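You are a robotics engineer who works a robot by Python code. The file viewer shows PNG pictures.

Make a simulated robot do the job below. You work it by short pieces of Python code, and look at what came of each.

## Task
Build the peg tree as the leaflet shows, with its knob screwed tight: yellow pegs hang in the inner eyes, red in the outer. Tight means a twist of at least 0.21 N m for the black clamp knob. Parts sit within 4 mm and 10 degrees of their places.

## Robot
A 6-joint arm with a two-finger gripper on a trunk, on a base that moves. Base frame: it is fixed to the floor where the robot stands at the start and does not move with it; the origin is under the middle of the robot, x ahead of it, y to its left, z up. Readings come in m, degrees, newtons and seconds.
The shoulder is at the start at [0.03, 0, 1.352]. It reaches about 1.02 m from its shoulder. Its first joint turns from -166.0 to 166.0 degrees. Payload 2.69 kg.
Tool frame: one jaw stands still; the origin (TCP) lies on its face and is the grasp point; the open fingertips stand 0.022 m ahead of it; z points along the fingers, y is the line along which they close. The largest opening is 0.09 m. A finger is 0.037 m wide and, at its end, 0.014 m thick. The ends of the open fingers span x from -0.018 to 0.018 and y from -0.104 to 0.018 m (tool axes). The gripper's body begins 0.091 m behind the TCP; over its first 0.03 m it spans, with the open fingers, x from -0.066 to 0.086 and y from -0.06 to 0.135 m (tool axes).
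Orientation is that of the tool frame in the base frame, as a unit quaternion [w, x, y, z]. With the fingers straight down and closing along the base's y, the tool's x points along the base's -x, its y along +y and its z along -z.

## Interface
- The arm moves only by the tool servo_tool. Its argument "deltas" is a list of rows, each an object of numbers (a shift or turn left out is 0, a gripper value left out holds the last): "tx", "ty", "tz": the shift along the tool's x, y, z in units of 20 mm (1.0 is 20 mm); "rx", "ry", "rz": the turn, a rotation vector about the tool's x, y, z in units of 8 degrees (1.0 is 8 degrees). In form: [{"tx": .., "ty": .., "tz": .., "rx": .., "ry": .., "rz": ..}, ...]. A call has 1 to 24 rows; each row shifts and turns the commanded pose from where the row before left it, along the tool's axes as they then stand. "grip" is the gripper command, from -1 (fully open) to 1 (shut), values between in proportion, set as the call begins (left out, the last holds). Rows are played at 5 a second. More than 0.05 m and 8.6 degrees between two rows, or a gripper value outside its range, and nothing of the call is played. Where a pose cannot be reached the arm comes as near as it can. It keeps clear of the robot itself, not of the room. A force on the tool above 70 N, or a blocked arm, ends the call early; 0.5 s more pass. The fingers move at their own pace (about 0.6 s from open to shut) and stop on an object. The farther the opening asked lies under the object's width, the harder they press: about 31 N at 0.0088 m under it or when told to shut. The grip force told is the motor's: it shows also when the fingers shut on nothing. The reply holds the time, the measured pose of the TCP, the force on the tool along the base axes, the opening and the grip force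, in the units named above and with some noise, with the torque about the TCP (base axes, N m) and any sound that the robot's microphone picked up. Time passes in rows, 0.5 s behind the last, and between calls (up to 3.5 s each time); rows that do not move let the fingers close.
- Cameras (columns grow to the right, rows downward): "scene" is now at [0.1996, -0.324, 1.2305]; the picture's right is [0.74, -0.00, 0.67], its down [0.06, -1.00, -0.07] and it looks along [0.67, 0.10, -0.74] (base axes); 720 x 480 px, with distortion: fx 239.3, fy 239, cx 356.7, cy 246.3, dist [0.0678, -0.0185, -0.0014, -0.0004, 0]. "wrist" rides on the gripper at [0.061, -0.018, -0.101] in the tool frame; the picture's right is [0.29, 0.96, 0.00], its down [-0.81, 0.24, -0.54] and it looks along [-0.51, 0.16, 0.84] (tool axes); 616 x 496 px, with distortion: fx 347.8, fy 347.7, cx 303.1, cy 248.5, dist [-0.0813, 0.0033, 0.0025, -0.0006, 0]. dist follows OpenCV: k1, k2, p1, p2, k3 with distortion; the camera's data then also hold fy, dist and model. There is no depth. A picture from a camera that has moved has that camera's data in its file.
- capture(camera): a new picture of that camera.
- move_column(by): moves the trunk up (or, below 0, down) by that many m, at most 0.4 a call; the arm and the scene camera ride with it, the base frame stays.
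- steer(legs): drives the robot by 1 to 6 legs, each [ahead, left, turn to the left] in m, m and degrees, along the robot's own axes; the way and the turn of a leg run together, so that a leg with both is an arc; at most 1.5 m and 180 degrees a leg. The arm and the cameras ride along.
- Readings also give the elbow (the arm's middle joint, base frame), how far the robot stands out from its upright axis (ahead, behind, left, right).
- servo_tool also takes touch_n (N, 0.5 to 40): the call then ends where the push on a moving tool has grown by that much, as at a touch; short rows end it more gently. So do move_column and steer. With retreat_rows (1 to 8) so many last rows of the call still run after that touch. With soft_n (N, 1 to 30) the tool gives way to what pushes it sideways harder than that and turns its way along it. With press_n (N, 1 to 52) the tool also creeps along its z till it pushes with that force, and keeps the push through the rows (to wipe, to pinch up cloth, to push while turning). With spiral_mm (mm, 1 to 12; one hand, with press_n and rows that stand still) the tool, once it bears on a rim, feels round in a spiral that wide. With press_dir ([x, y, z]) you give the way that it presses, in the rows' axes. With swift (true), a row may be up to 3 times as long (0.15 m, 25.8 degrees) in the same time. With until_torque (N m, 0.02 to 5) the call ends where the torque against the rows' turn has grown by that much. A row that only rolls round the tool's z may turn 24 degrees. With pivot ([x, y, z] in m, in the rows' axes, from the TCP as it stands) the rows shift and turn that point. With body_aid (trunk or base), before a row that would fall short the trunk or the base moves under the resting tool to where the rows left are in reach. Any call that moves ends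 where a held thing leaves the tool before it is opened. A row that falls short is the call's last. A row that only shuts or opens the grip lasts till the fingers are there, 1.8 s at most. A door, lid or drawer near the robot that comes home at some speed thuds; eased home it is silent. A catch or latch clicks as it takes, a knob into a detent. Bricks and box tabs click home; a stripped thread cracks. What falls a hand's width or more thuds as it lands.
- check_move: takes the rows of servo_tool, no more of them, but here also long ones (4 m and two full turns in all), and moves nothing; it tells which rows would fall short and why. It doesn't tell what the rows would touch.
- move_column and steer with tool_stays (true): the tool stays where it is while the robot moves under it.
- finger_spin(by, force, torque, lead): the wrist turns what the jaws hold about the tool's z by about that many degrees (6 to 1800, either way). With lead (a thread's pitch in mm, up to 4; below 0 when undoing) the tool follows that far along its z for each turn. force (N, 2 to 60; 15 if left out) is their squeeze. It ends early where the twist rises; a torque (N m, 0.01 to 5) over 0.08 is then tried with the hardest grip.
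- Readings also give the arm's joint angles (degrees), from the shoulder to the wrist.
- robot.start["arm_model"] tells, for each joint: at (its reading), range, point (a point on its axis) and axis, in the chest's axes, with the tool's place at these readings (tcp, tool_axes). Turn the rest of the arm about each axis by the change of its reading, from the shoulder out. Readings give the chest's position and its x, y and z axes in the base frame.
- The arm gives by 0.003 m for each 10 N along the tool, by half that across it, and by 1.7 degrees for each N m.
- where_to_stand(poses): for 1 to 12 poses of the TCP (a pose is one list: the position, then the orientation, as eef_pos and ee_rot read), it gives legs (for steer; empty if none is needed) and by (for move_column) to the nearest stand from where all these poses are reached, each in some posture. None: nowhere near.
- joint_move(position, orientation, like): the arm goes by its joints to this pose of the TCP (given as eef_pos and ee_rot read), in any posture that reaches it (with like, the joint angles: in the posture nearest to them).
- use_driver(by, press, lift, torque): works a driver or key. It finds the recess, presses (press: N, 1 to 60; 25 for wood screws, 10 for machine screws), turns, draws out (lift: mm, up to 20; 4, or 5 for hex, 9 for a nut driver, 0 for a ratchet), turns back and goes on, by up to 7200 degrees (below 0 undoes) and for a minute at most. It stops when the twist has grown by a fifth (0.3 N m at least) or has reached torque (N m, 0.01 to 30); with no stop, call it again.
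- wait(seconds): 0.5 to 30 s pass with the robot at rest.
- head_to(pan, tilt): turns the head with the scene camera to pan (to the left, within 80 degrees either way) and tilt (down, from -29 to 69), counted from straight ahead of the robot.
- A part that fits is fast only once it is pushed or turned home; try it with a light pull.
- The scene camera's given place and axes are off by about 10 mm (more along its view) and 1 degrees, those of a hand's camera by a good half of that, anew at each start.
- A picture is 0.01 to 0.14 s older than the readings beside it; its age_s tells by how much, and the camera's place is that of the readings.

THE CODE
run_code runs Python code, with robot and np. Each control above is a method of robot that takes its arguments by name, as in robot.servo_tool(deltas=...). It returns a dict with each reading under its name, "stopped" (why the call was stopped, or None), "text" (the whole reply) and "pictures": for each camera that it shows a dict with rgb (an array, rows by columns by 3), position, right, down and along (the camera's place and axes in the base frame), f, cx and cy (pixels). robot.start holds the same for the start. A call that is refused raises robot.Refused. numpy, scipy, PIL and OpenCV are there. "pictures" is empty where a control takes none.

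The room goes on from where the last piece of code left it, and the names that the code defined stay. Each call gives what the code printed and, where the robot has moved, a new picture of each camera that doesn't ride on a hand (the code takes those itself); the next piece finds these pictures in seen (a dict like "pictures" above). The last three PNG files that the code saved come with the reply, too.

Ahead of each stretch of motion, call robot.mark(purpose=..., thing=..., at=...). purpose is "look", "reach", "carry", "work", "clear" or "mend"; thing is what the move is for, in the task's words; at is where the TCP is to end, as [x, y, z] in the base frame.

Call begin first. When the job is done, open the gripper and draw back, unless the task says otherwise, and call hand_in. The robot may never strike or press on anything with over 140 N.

Request:
begin()

```text
The code runs in /workdir/runs/start0.
time_s: 0.0
eef_pos: [0.1305, -0.4481, 1.1436]
ee_rot: [-0.001, 0.0, 1.0, 0.0]
contact_force: [-0.8, 0.3, -0.2]
wrist_torque: [-0.01, -0.01, 0.02]
finger_gap: 0.0901
grip_force: 0.0
joint angles: [77.4, 29.3, 0.0, 120.3, 0.0, 30.3, -77.4]
elbow: [0.0816, -0.2284, 1.6855]
trunk travel left (down, up): [-0.42, 0.12]
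robot x, y, heading: [0.0008, -0.0013, 0.1]
stands out: [0.27, 0.27, 0.27, 0.556]
chest position: [0.0017, -0.0035, 1.3516]
chest axes: [[1.0, 0.0, -0.0009], [0.0, 1.0, 0.0024], [0.0009, -0.0024, 1.0]]
head pan, tilt: [-42.3, -5.5]
at 0 s; pictures: scene
```

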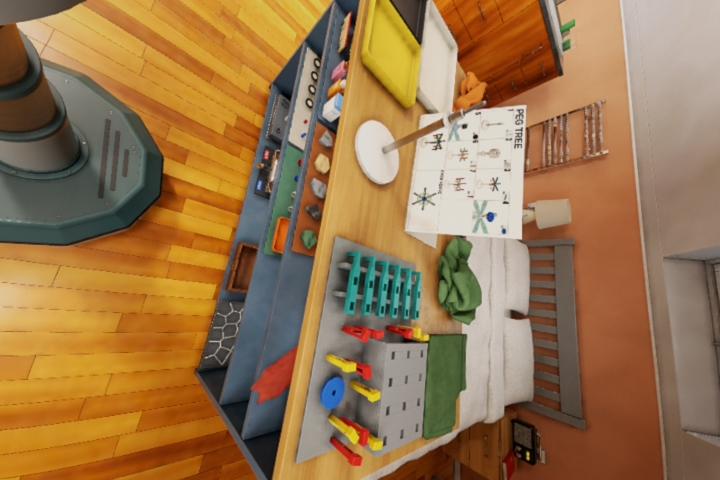

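```python
import numpy as np, cv2
from PIL import Image
print(robot.start.keys())
for k,v in robot.start.items():
    if k not in ('pictures','text'): print(k, v)
p=robot.start['pictures']['scene']
print({k:v for k,v in p.items() if k!='rgb'})
im=Image.fromarray(p['rgb']).rotate(90,expand=True)
im=im.resize((im.width*2,im.height*2),Image.LANCZOS); im.save('s0.png')
w=robot.capture(camera='wrist')
print(w.keys()); pw=w['pictures']['wrist']
print({k:v for k,v in pw.items() if k!='rgb'})
Image.fromarray(pw['rgb']).save('w0.png')
```

```text
dict_keys(['stopped', 'text', 'time_s', 'eef_pos', 'ee_rot', 'contact_force', 'wrist_torque', 'finger_gap', 'grip_force', 'joint angles', 'elbow', 'trunk travel left (down, up)', 'robot x, y, heading', 'stands out', 'chest position', 'chest axes', 'head pan, tilt', 'pictures', 'arm_model'])
stopped None
time_s 0.0
eef_pos [0.1305, -0.4481, 1.1436]
ee_rot [-0.001, 0.0, 1.0, 0.0]
contact_force [-0.8, 0.3, -0.2]
wrist_torque [-0.01, -0.01, 0.02]
finger_gap 0.0901
grip_force 0.0
joint angles [77.4, 29.3, 0.0, 120.3, 0.0, 30.3, -77.4]
elbow [0.0816, -0.2284, 1.6855]
trunk travel left (down, up) [-0.42, 0.12]
robot x, y, heading [0.0008, -0.0013, 0.1]
stands out [0.27, 0.27, 0.27, 0.556]
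chest position [0.0017, -0.0035, 1.3516]
chest axes [[1.0, 0.0, -0.0009], [0.0, 1.0, 0.0024], [0.0009, -0.0024, 1.0]]
head pan, tilt [-42.3, -5.5]
arm_model {'at': [77.41, 29.35, 0.0, 120.28, -0.04, 30.29, -77.37], 'range': [[-164.0, 164.0], [-84.0, 118.0], [0.0, 0.0], [2.0, 147.0], [-164.0, 164.0], [-115.0, 115.0], [-172.0, 172.0]], 'point': [[0.0289, 0.0029, -0.1724], [0.0287, 0.0033, 0.0007], [0.0416, -0.0546, 0.1069], [0.0793, -0.2235, 0.3355], [0.1, -0.3161, 0.2523], [0.1283, -0.4423, 0.033], [0.1283, -0.4426, -0.037]], 'axis': [[0.0009, -0.0024, -1.0], [0.9759, 0.218, 0.0004], [0.0, 0.0, 0.0], [0.9759, 0.218, 0.0004], [0.1111, -0.4956, -0.8614], [0.9758, 0.2187, 0.0], [0.0009, -0.004, -1.0]], 'slides': [False, False, False, False, False, False, False], 'tcp': [0.1285, -0.4433, -0.205], 'tool_axes': [[-1.0, 0.0, -0.0009], [0.0, 1.0, -0.004], [0.0009, -0.004, -1.0]]}
{'position': array([ 0.1996, -0.324 ,  1.2305]), 'right': array([ 7.403e-01, -6.000e-04,  6.723e-01]), 'down': array([ 0.0642, -0.9954, -0.0716]), 'along': array([ 0.6692,  0.0962, -0.7368]), 'f': 239.3, 'cx': 356.7, 'cy': 246.3, 'fy': 239.0, 'dist': array([ 0.0678, -0.0185, -0.0014, -0.0004,  0.    ]), 'model': 'radial', 'age_s': 0.036}
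dict_keys(['stopped', 'text', 'taken', 'pictures'])
{'position': array([ 0.0694, -0.4677,  1.2438]), 'right': array([-0.287 ,  0.9579,  0.0012]), 'down': array([0.8088, 0.2416, 0.5362]), 'along': array([ 0.5133,  0.1549, -0.8441]), 'f': 347.8, 'cx': 303.1, 'cy': 248.5, 'fy': 347.7, 'dist': array([-0.0813,  0.0033,  0.0025, -0.0006,  0.    ]), 'model': 'radial', 'age_s': 0.031}
at 0 s; pictures: s0.png, w0.png
```

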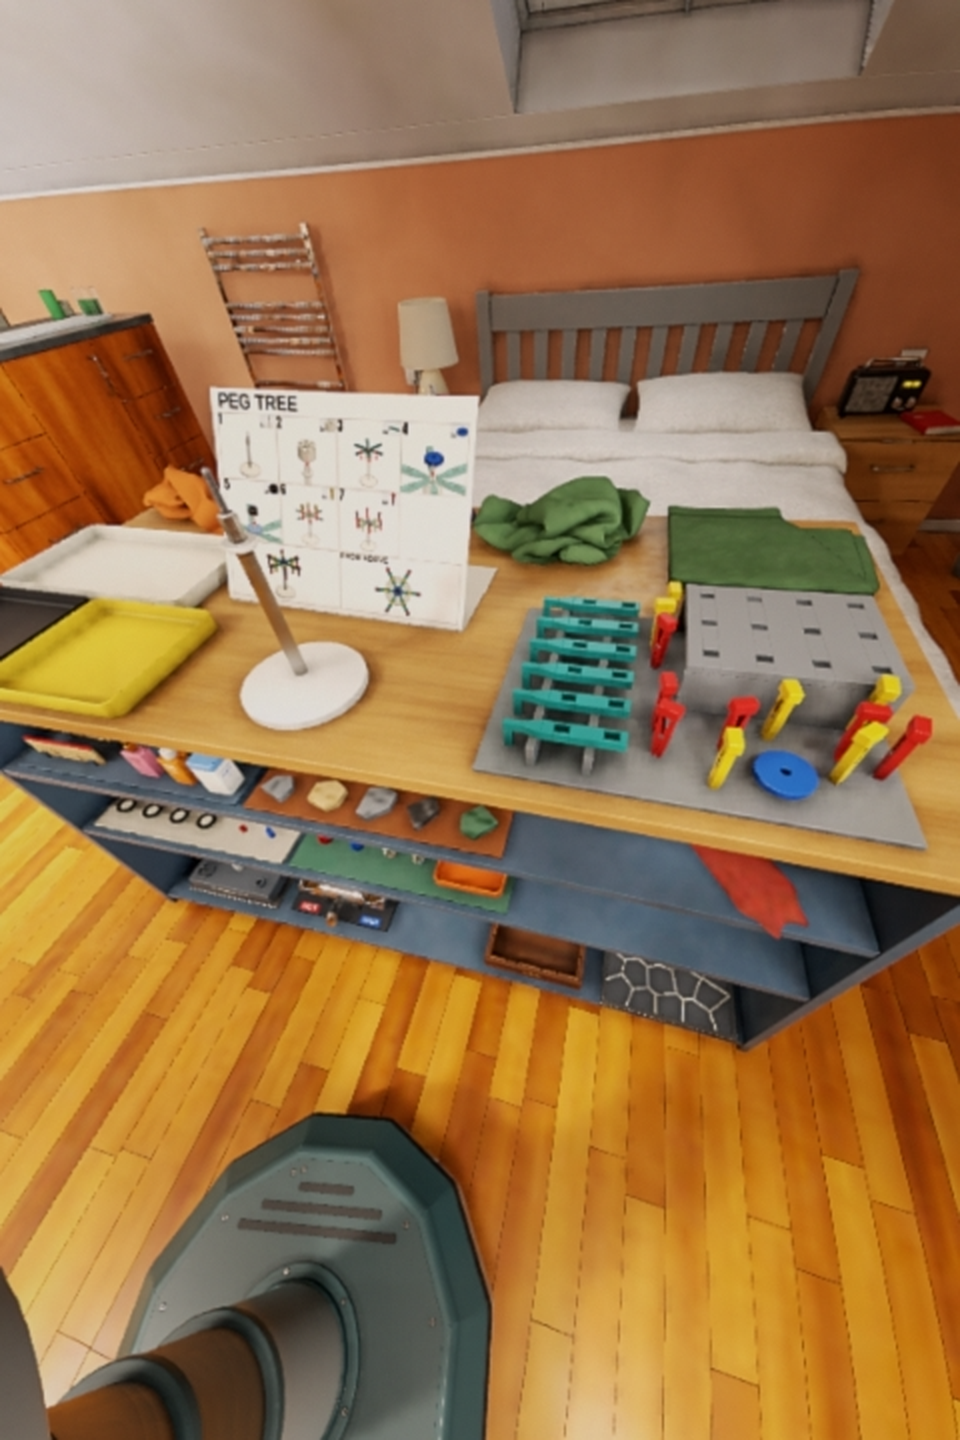

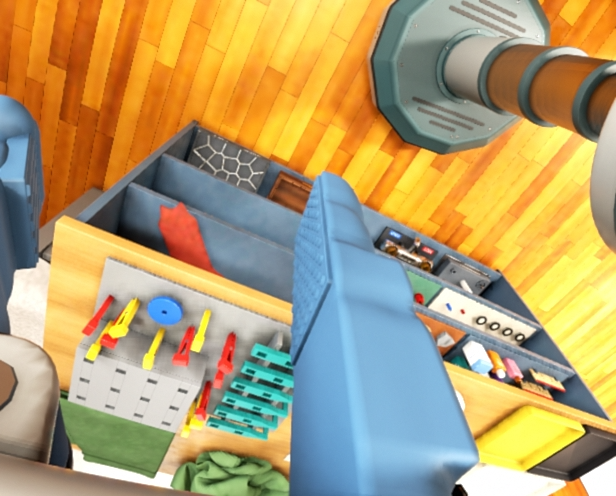

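```python
def cap(cam,n=1):
    ps=[robot.capture(camera=cam)['pictures'][cam] for i in range(n)]
    p=dict(ps[-1]); p['rgb']=np.mean([q['rgb'].astype(float) for q in ps],0).round().astype(np.uint8)
    return p
def crop(p,box,s,name,rot=0):
    im=Image.fromarray(p['rgb'] if isinstance(p,dict) else p).crop(box)
    im=im.resize((int(im.width*s),int(im.height*s)),Image.BICUBIC)
    if rot: im=im.rotate(rot,expand=True)
    im.save(name)
S0=cap('scene',8)
crop(S0,(395,95,535,250),8,'a.png',90)
crop(S0,(290,230,440,470),6,'b.png',90)
crop(S0,(345,90,500,200),8,'c.png',90)
```

```text
at 0 s; pictures: a.png, b.png, c.png
```

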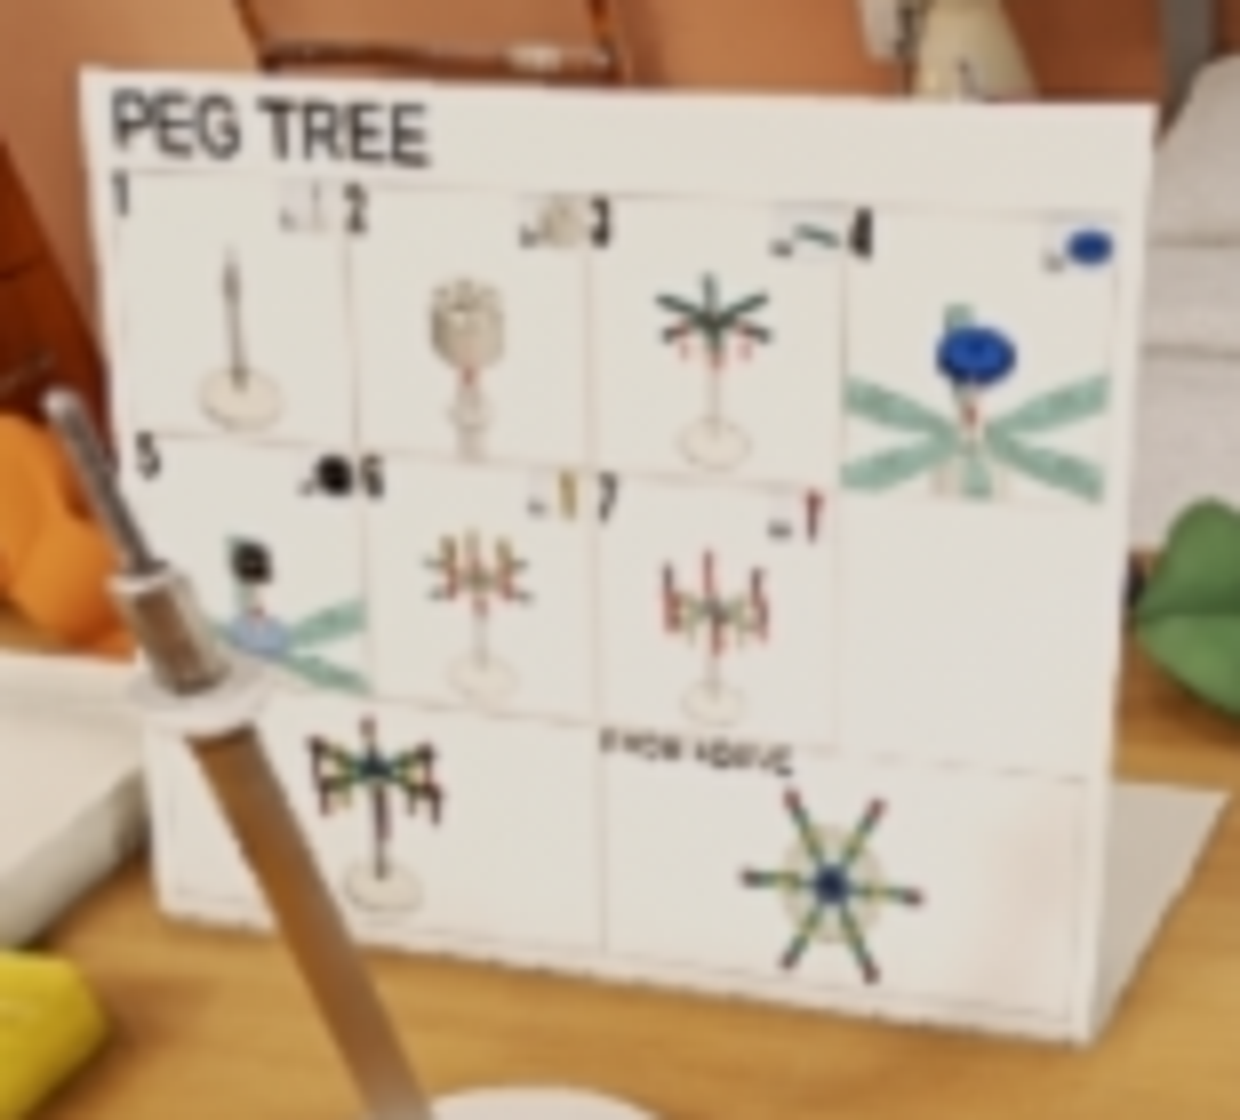

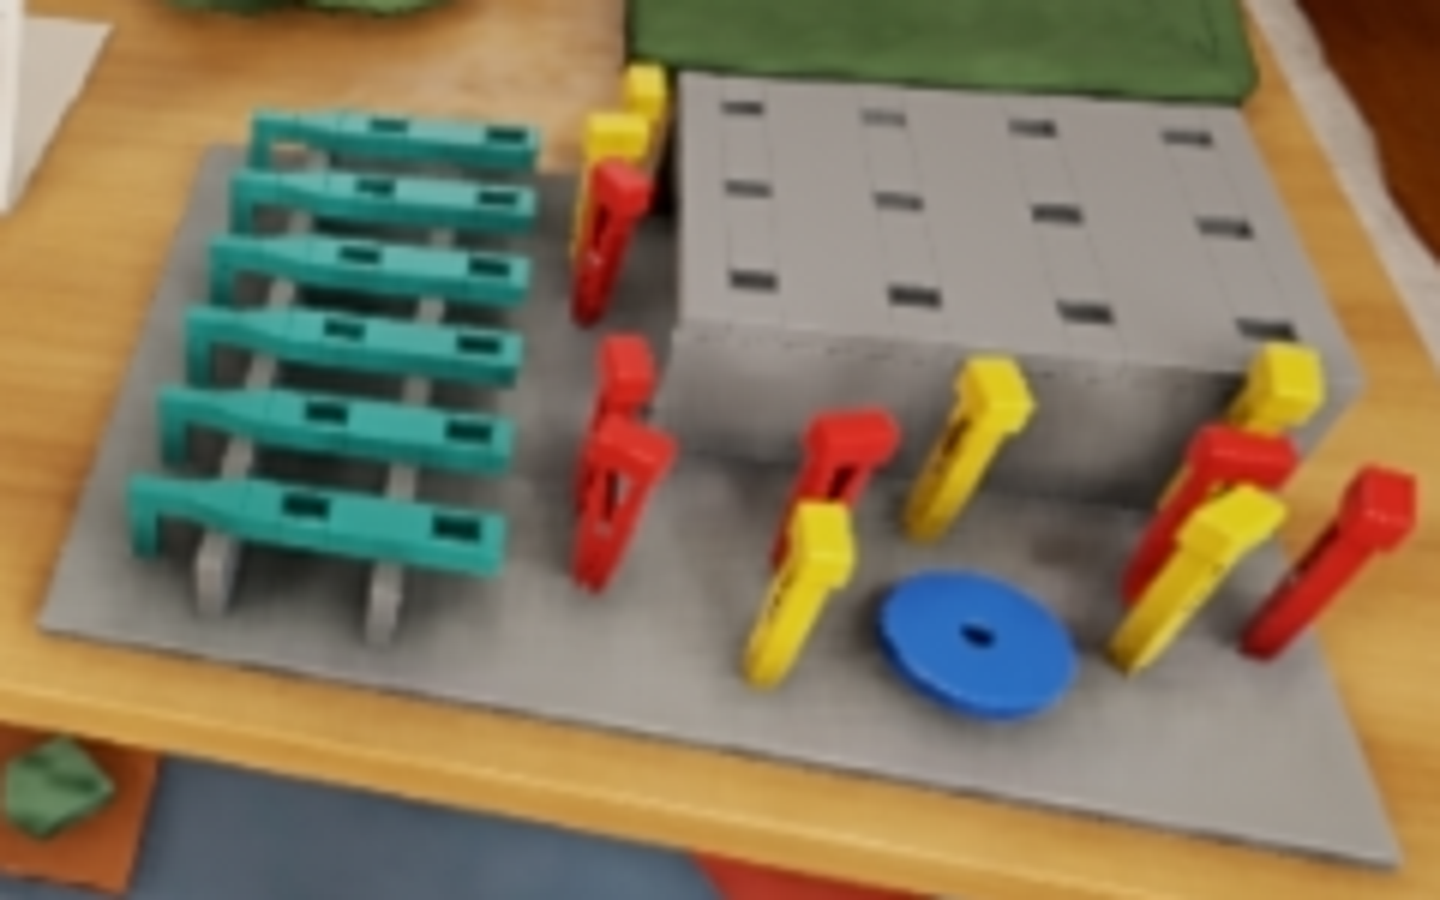

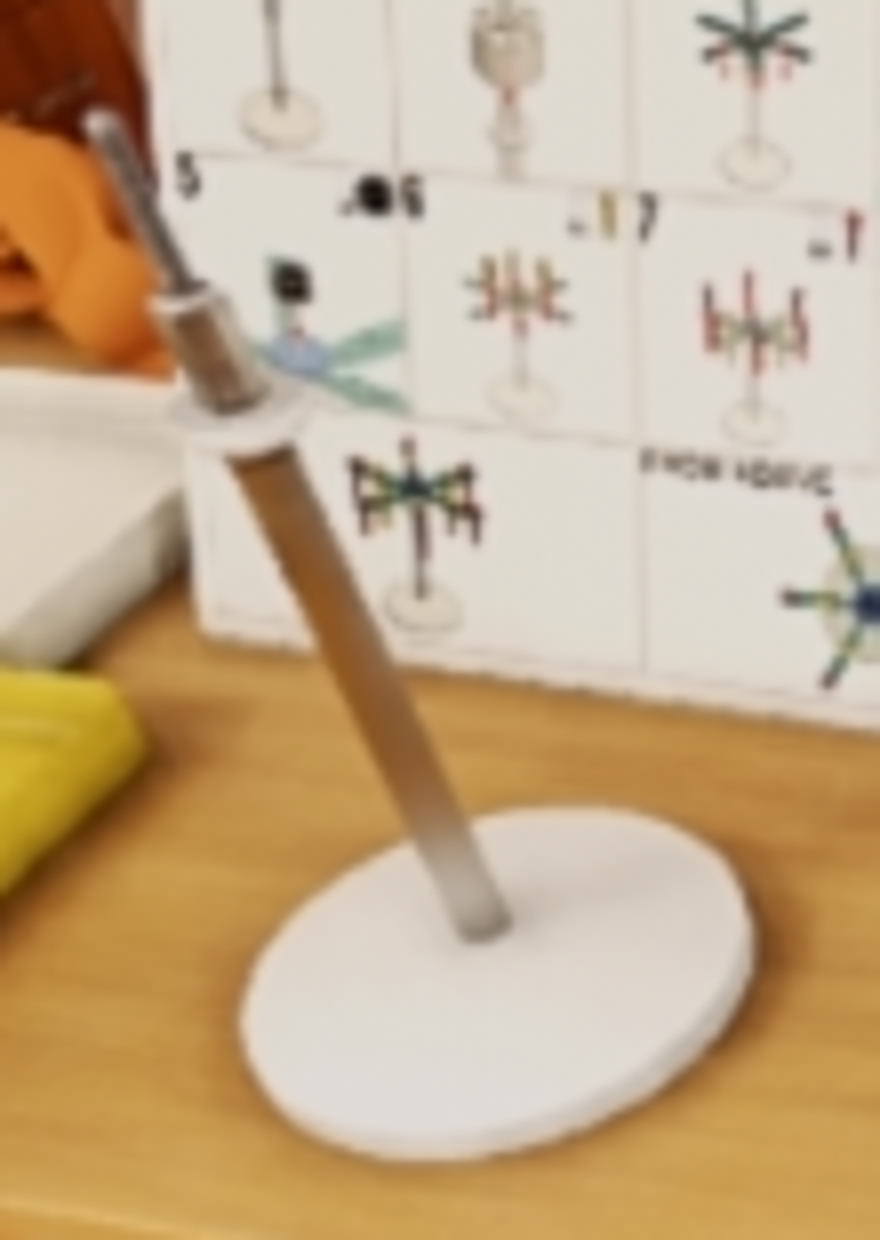

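```python
from scipy.spatial.transform import Rotation as Rot
def Kof(p): return np.array([[p['f'],0,p['cx']],[0,p['fy'],p['cy']],[0,0,1.]])
def Rcam(p):
    R=np.stack([p['right'],p['down'],p['along']],1).astype(float)
    U,_,Vt=np.linalg.svd(R); return U@Vt
def ray(p,uv):
    n=cv2.undistortPointsIter(np.array([[uv]],float),Kof(p),np.array(p['dist'],float),None,None,(3,50,1e-9))[0,0]
    d=Rcam(p)@np.array([n[0],n[1],1.]); return np.array(p['position'],float),d/np.linalg.norm(d)
def proj(p,X):
    X=np.atleast_2d(np.array(X,float)); Y=(X-p['position'])@Rcam(p)
    return cv2.projectPoints(Y,np.zeros(3),np.zeros(3),Kof(p),np.array(p['dist'],float))[0][:,0]
def onz(p,uv,z):
    o,d=ray(p,uv); return o+d*(z-o[2])/d[2]
def tri(obs):
    A=np.zeros((3,3));b=np.zeros(3)
    for p,uv in obs:
        o,d=ray(p,uv); M=np.eye(3)-np.outer(d,d); A+=M;b+=M@o
    X=np.linalg.solve(A,b)
    return X,[np.round(proj(p,X)[0]-uv,1).tolist() for p,uv in obs]
np.set_printoptions(precision=4,suppress=True)
W0=cap('wrist',8)
crop(W0,(40,230,310,496),4.5,'a.png',180)
def b2s(x,y): return (290+(900-y)/6-.5,230+x/6-.5)
print(tri([(S0,b2s(977,635)),(W0,(164,311))]))
print(tri([(S0,b2s(1398,864)),(W0,(106,258))]))
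```

```text
(array([ 0.5238, -0.5781,  0.8047]), [[0.7, 0.5], [0.8, -0.8]])
(array([ 0.4546, -0.6843,  0.7838]), [[1.5, 1.2], [1.7, -1.5]])
at 0 s; pictures: a.png
```

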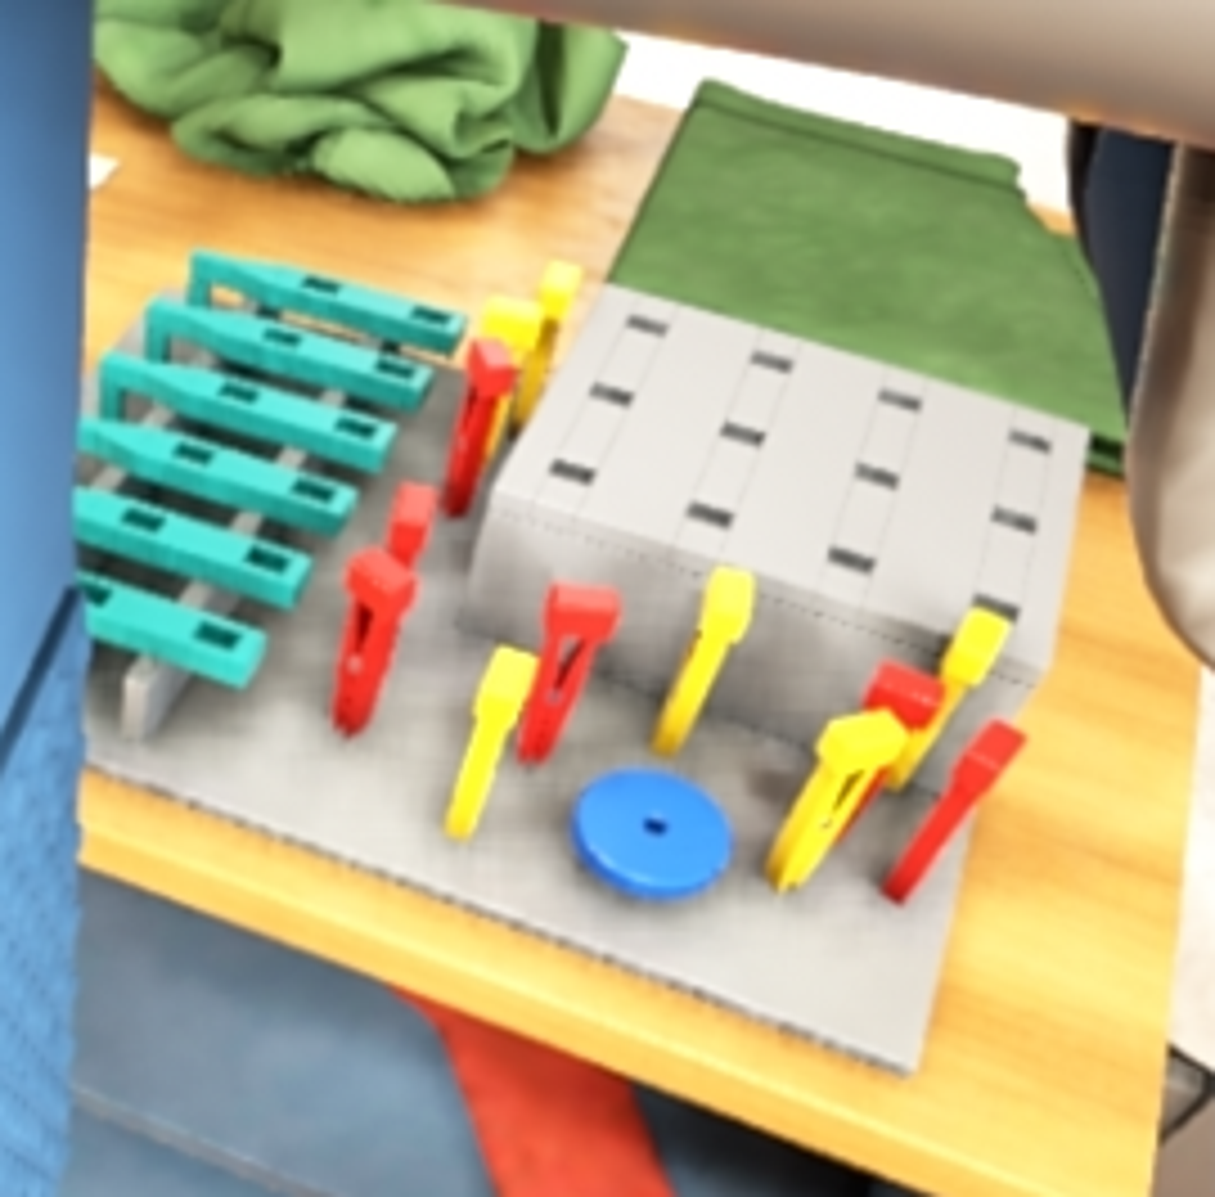

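```python
def w2s(x,y): return (40+(1215-x)/4.5-.5,230+(1197-y)/4.5-.5)
pairs={'blk h00':((742,108),(646,323)),'blk h03':((1186,137),(1030,441)),'blk h20':((753,280),(572,471)),'blk h23':((1266,329),(996,609)),
'arm0 outer':((457,527),(217,634)),'arm5 outer':((505,134),(431,317)),'arm5 inner':((389,125),(321,286)),'yel tip':((762,682),(458,836)),'yel top':((822,518),(510,665)),
'red r tip':((1258,655),(895,899)),'red r top':((1387,483),(993,745)),'y far':((645,75),(562,271))}
for k,(a,b) in pairs.items(): print(k,tri([(S0,b2s(*a)),(W0,w2s(*b))]))
def c2s(x,y): return (345+(1240-y)/8-.5,90+x/8-.5)
for z in (0.79,0.80,0.81):
    B=onz(S0,c2s(484,928),z); print(B, onz(S0,c2s(242,1020),z),onz(S0,c2s(752,920),z))
B=onz(S0,c2s(484,928),0.80)
for nm,uv in dict(top=(97,118),sleeve=(185,298),flange=(240,405)).items():
    o,d=ray(S0,c2s(*uv)); t=np.linalg.lstsq(d[:2,None],(B-o)[:2],rcond=None)[0][0]; print(nm,o+d*t)
# top view
def ortho(p,z,xr,yr,res):
    xs=np.arange(xr[1],xr[0],-res); ys=np.arange(yr[1],yr[0],-res)
    X,Y=np.meshgrid(xs,ys,indexing='ij'); P=np.stack([X.ravel(),Y.ravel(),np.full(X.size,z)],1)
    uv=proj(p,P).reshape(X.shape+(2,)).astype(np.float32)
    return cv2.remap(p['rgb'],uv[...,0],uv[...,1],cv2.INTER_CUBIC)
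o=ortho(S0,0.79,(0.3,1.2),(-0.9,0.5),0.001).copy()
for x in np.arange(0.3,1.2,0.1):
    r=int((1.2-x)*1000); cv2.line(o,(0,r),(1400,r),(0,0,0),1); cv2.putText(o,'%.1f'%x,(2,r-2),0,0.5,(0,0,255),1)
for y in np.arange(-0.9,0.5,0.1):
    r=int((0.5-y)*1000); cv2.line(o,(r,0),(r,900),(0,0,0),1); cv2.putText(o,'%.1f'%y,(r+2,12),0,0.5,(0,0,255),1)
Image.fromarray(o).save('a.png')
```

```text
blk h00 (array([ 0.7562, -0.538 ,  0.869 ]), [[1.7, 0.9], [1.4, -2.0]])
blk h03 (array([ 0.7351, -0.7036,  0.8621]), [[2.0, 1.3], [1.9, -2.3]])
blk h20 (array([ 0.6431, -0.5172,  0.867 ]), [[1.2, 0.7], [1.0, -1.4]])
blk h23 (array([ 0.6199, -0.6836,  0.8601]), [[1.7, 1.2], [1.6, -1.9]])
arm0 outer (array([ 0.5389, -0.4005,  0.8421]), [[0.4, 0.2], [0.4, -0.4]])
arm5 outer (array([ 0.7819, -0.4466,  0.8412]), [[1.0, 0.5], [0.8, -1.3]])
arm5 inner (array([ 0.784 , -0.3938,  0.8461]), [[0.9, 0.4], [0.7, -1.1]])
yel tip (array([ 0.5092, -0.5071,  0.7943]), [[0.5, 0.3], [0.5, -0.5]])
yel top (array([ 0.5161, -0.5065,  0.8738]), [[0.6, 0.4], [0.6, -0.7]])
red r tip (array([ 0.529 , -0.6744,  0.7907]), [[1.3, 1.0], [1.4, -1.4]])
red r top (array([ 0.5365, -0.676 ,  0.8675]), [[0.7, 0.5], [0.6, -0.7]])
y far (array([ 0.7662, -0.4979,  0.8801]), [[1.5, 0.7], [1.2, -1.9]])
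[0.7039 0.018  0.79  ] [0.6569 0.0869 0.79  ] [ 0.7072 -0.0792  0.79  ]
[0.6924 0.0103 0.8   ] [0.6465 0.0776 0.8   ] [ 0.6956 -0.0847  0.8   ]
[0.681  0.0025 0.81  ] [0.6361 0.0683 0.81  ] [ 0.6841 -0.0903  0.81  ]
top [0.6949 0.0065 1.0608]
sleeve [0.6947 0.0069 1.0174]
flange [0.6948 0.0066 0.9882]
at 0 s; pictures: a.png
```

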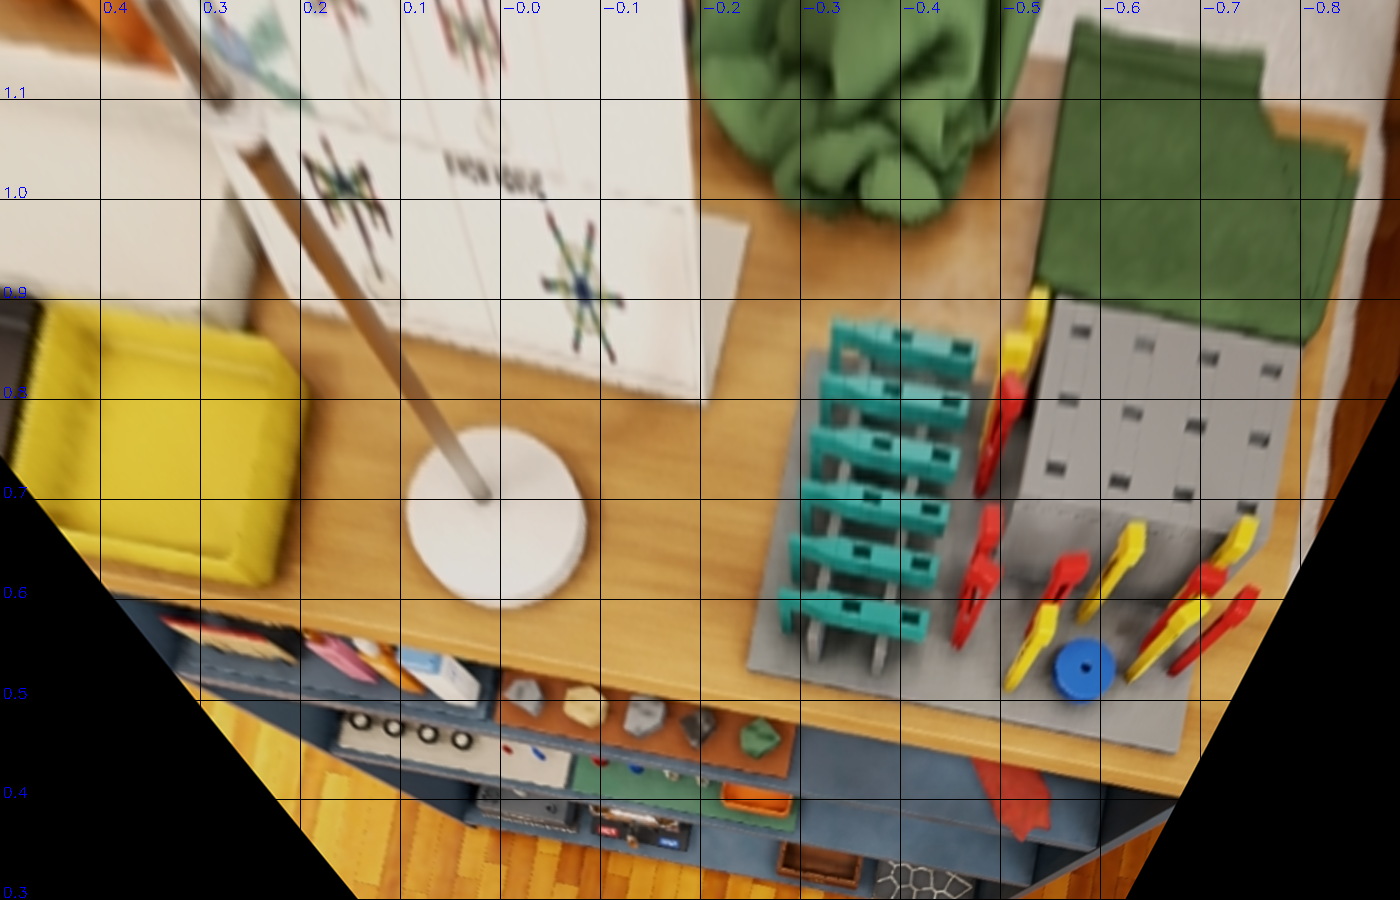

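```python
S0=cap('scene',16)
crop(S0,(340,0,500,130),8,'a.png',90)
crop(S0,(370,290,470,400),11,'b.png',90)
crop(S0,(180,0,360,480),3,'c.png',90)
```

```text
at 0 s; pictures: a.png, b.png, c.png
```

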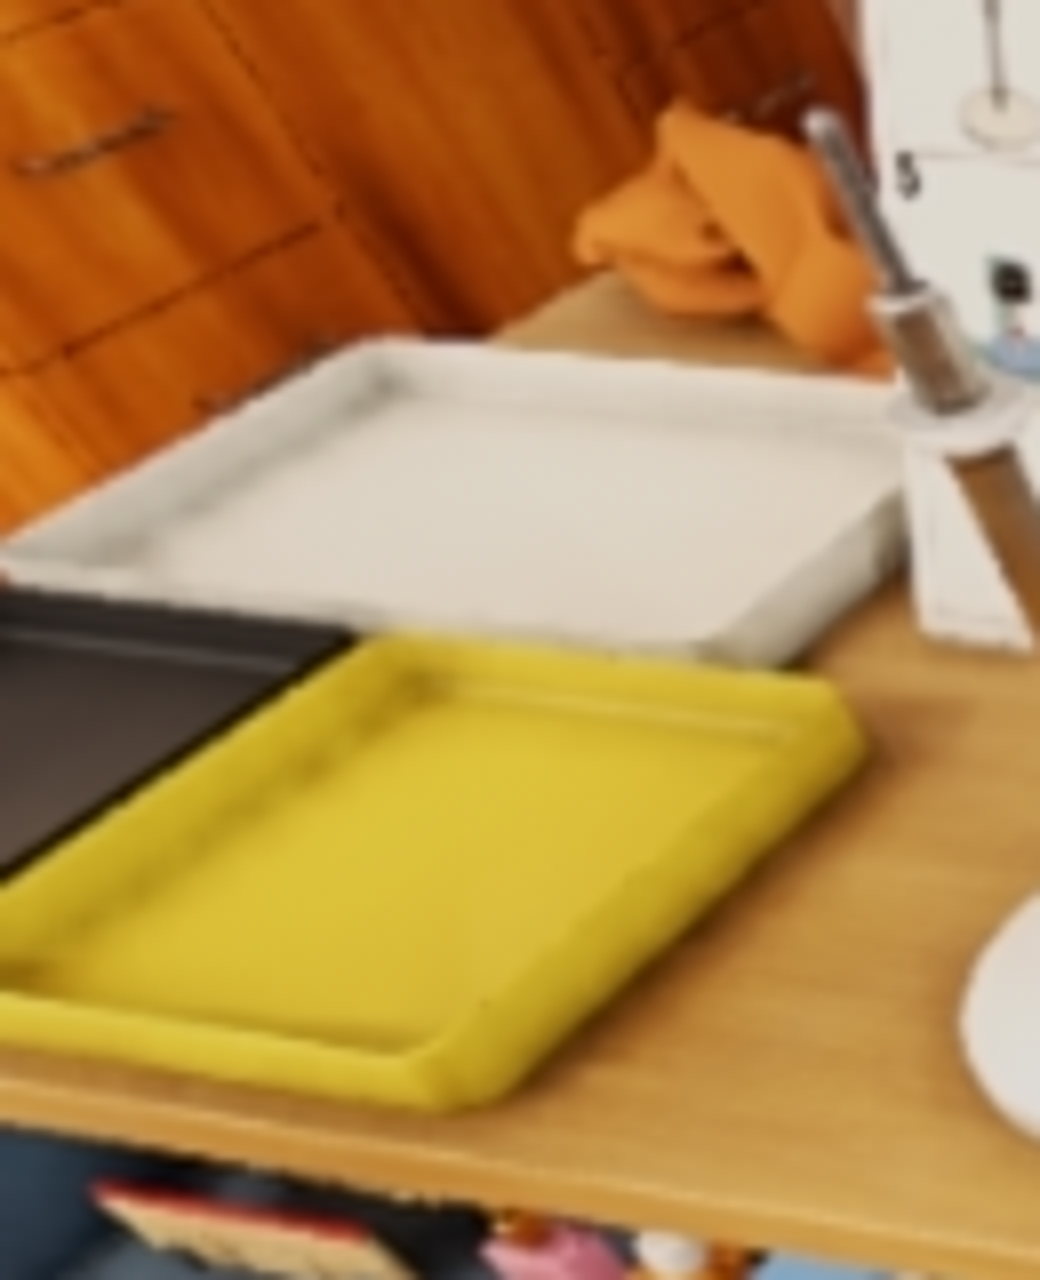

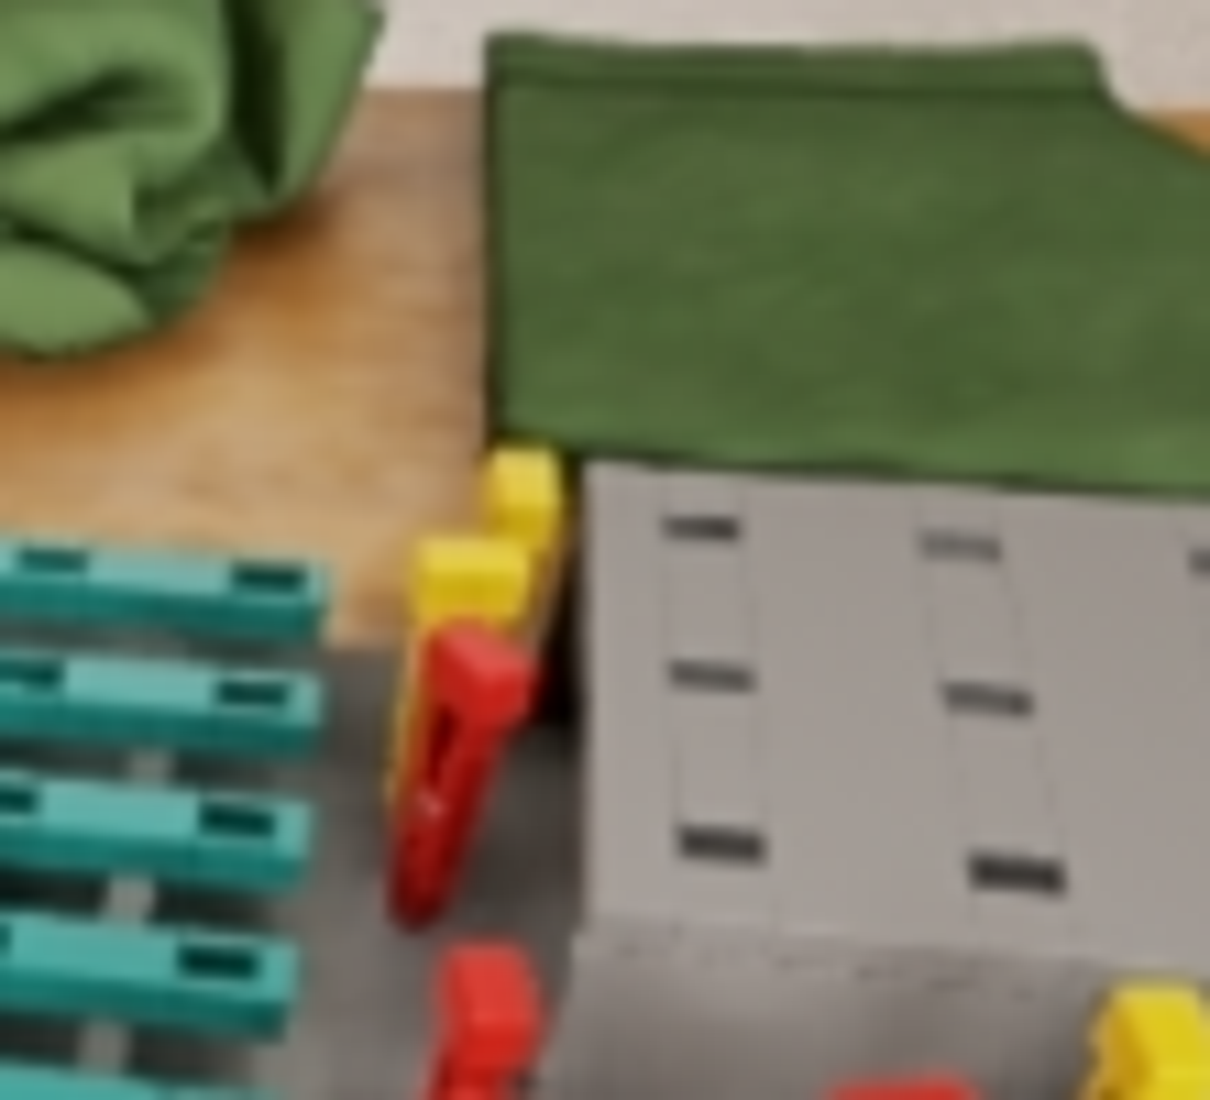

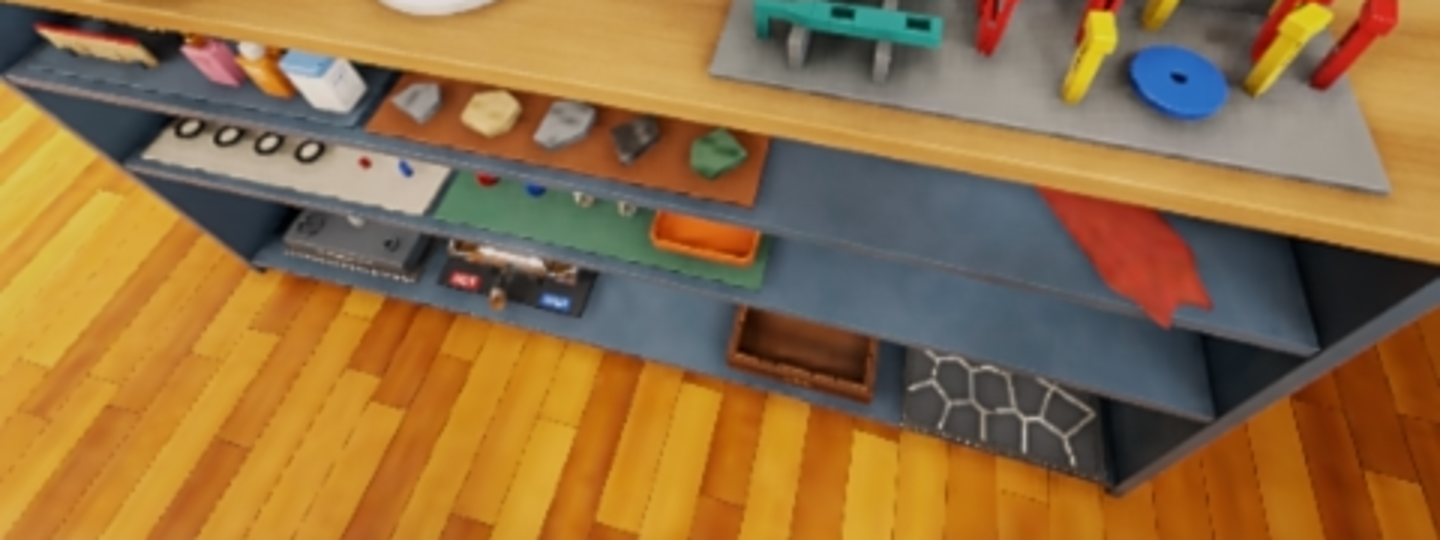

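```python
def r2s(x,y): return (720-y/2-.5, x/2-.5)
for uv in [(740,1048),(172,900)]: print('floor',onz(S0,r2s(*uv),0.0))
for uv in [(0,722),(500,812),(958,890)]: print('edge',onz(S0,r2s(*uv),0.765))
def Rdown(yaw): # yaw about base z, 0 = default
    return Rot.from_euler('z',yaw,degrees=True).as_matrix()@np.diag([-1.,1,-1])
def q_of(R):
    q=Rot.from_matrix(R).as_quat(); return [q[3],q[0],q[1],q[2]]
def R_of(q): return Rot.from_quat([q[1],q[2],q[3],q[0]]).as_matrix()
poses=[[0.82,-0.6,0.82]+q_of(Rdown(0)),[0.82,-0.6,1.05]+q_of(Rdown(0)),[0.53,-0.68,0.86]+q_of(Rdown(0)),[0.85,0.0,1.03]+q_of(Rdown(90)),[0.85,0.0,1.16]+q_of(Rdown(0)),[0.69,0.16,1.16]+q_of(Rdown(0)),[0.53,-0.58,0.81]+q_of(Rdown(0))]
r=robot.where_to_stand(poses=poses); print(r)
```

```text
floor [ 0.4236 -0.7304  0.    ]
floor [0.6862 0.6628 0.    ]
edge [0.6301 0.4311 0.765 ]
edge [ 0.4905 -0.279   0.765 ]
edge [ 0.4206 -0.701   0.765 ]
{'stopped': None, 'text': 'legs: [[0.225, -0.225, 0.0]]\nby: -0.1', 'legs': [[0.225, -0.225, 0.0]], 'by': -0.1, 'pictures': {}}
at 0 s; pictures: scene
```

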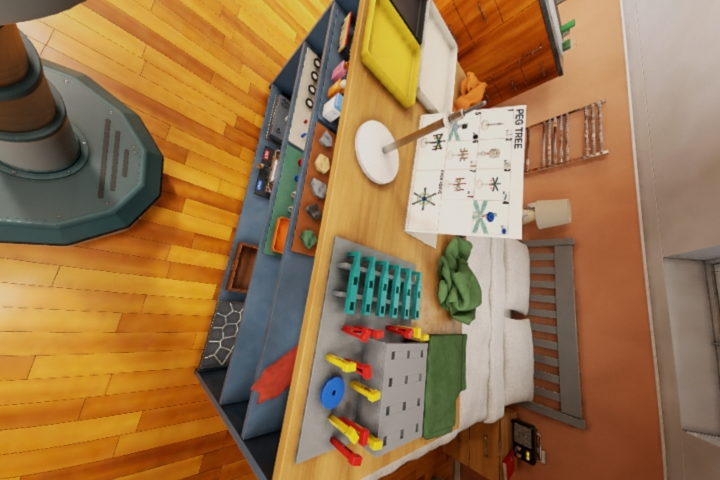

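```python
def row_between(p0,R0,p1,R1):
    t=R0.T@(np.array(p1)-np.array(p0))/0.02; r=np.degrees(Rot.from_matrix(R0.T@R1).as_rotvec())/8
    return dict(tx=float(t[0]),ty=float(t[1]),tz=float(t[2]),rx=float(r[0]),ry=float(r[1]),rz=float(r[2]))
cur=dict(robot.start)
def pose(): return np.array(cur['eef_pos']),R_of(cur['ee_rot'])
def test_stand(bx,by,h,dz,pts):
    Rb=Rot.from_euler('z',h,degrees=True).as_matrix()
    p0,R0=pose(); rows=[]
    for P,yaw in pts:
        p1=Rb.T@(np.array(P)-[bx,by,dz]); R1=Rb.T@Rdown(yaw)
        rows.append(row_between(p0,R0,p1,R1)); p0,R0=p1,R1
    return robot.check_move(deltas=rows)['text']
pts=[((0.42,-0.80,1.03),0),((0.65,-0.65,1.05),0),((0.82,-0.6,1.0),0),((0.82,-0.6,0.82),0),((0.53,-0.68,1.0),0),((0.53,-0.68,0.86),0),((0.52,-0.58,0.81),0),((0.52,-0.5,1.0),0),((0.55,-0.35,0.84),80),((0.85,0,1.15),0)]
for st in [(0.18,-0.22,0,-0.1),(0.18,-0.22,0,0),(0.18,-0.24,-10,-0.05),(0.17,-0.26,-15,-0.05)]:
    print(st, test_stand(*st,pts)); print()
```

```text
(0.18, -0.22, 0, -0.1) every row is in reach

(0.18, -0.22, 0, 0) every row is in reach

(0.18, -0.24, -10, -0.05) every row is in reach

(0.17, -0.26, -15, -0.05) every row is in reach
at 0 s; pictures: scene
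```

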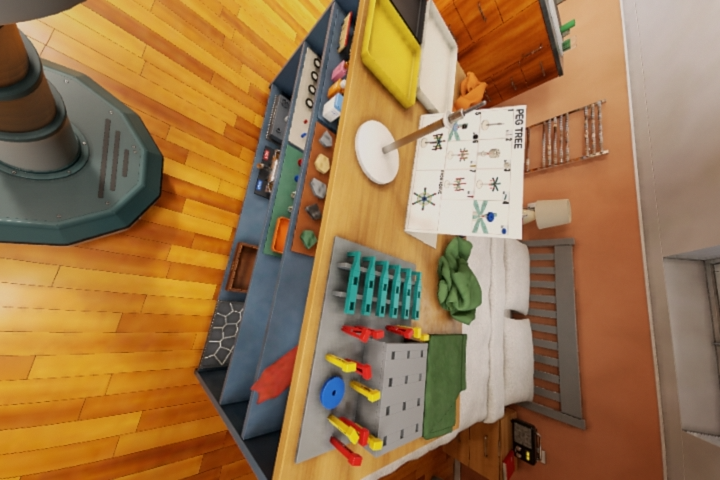

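```python
def upd(r):
    global cur
    cur=r
    return r
def brief(r=None):
    r=r or cur
    p=np.array(r['eef_pos']);R=R_of(r['ee_rot'])
    yaw=np.degrees(np.arctan2(-R[1,0],-R[0,0])); tilt=np.degrees(np.arccos(np.clip(-R[2,2],-1,1)))
    print('t%.1f'%r['time_s'],p,'yaw %.1f tilt %.1f'%(yaw,tilt),'F',r['contact_force'],'T',r['wrist_torque'],'gap',r['finger_gap'],'gf',r['grip_force'],'stop',r['stopped'],'J',r['joint angles'])
robot.mark(purpose='reach',thing='hub',at=[0.31,-0.68,1.14])
r=upd(robot.steer(legs=[[0.178,-0.23,0]])); print(r['text'])
S1=cap('scene',8); W1=cap('wrist',8)
print(S1['position'],S1['along'])
crop(S1,(250,0,560,480),3,'a.png',90)
crop(W1,(0,0,616,496),2,'b.png',180)
```

```text
time_s: 2.1
eef_pos: [0.3077, -0.6817, 1.1445]
ee_rot: [0.0, 0.001, 1.0, 0.0]
contact_force: [-0.5, -0.2, 0.2]
wrist_torque: [-0.01, -0.03, 0.03]
finger_gap: 0.0901
grip_force: 0.0
joint angles: [77.5, 29.2, 0.0, 120.5, -0.1, 30.3, -77.4]
elbow: [0.2592, -0.4626, 1.6865]
trunk travel left (down, up): [-0.42, 0.12]
robot x, y, heading: [0.1839, -0.2339, -0.0]
stands out: [0.27, 0.27, 0.27, 0.554]
chest position: [0.1829, -0.2349, 1.3511]
chest axes: [[1.0, -0.0026, -0.0003], [0.0026, 1.0, 0.0016], [0.0003, -0.0016, 1.0]]
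head pan, tilt: [-42.3, -5.5]
[ 0.3781 -0.5553  1.2314] [ 0.6697  0.0937 -0.7367]
at 2 s; pictures: scene, a.png, b.png
```

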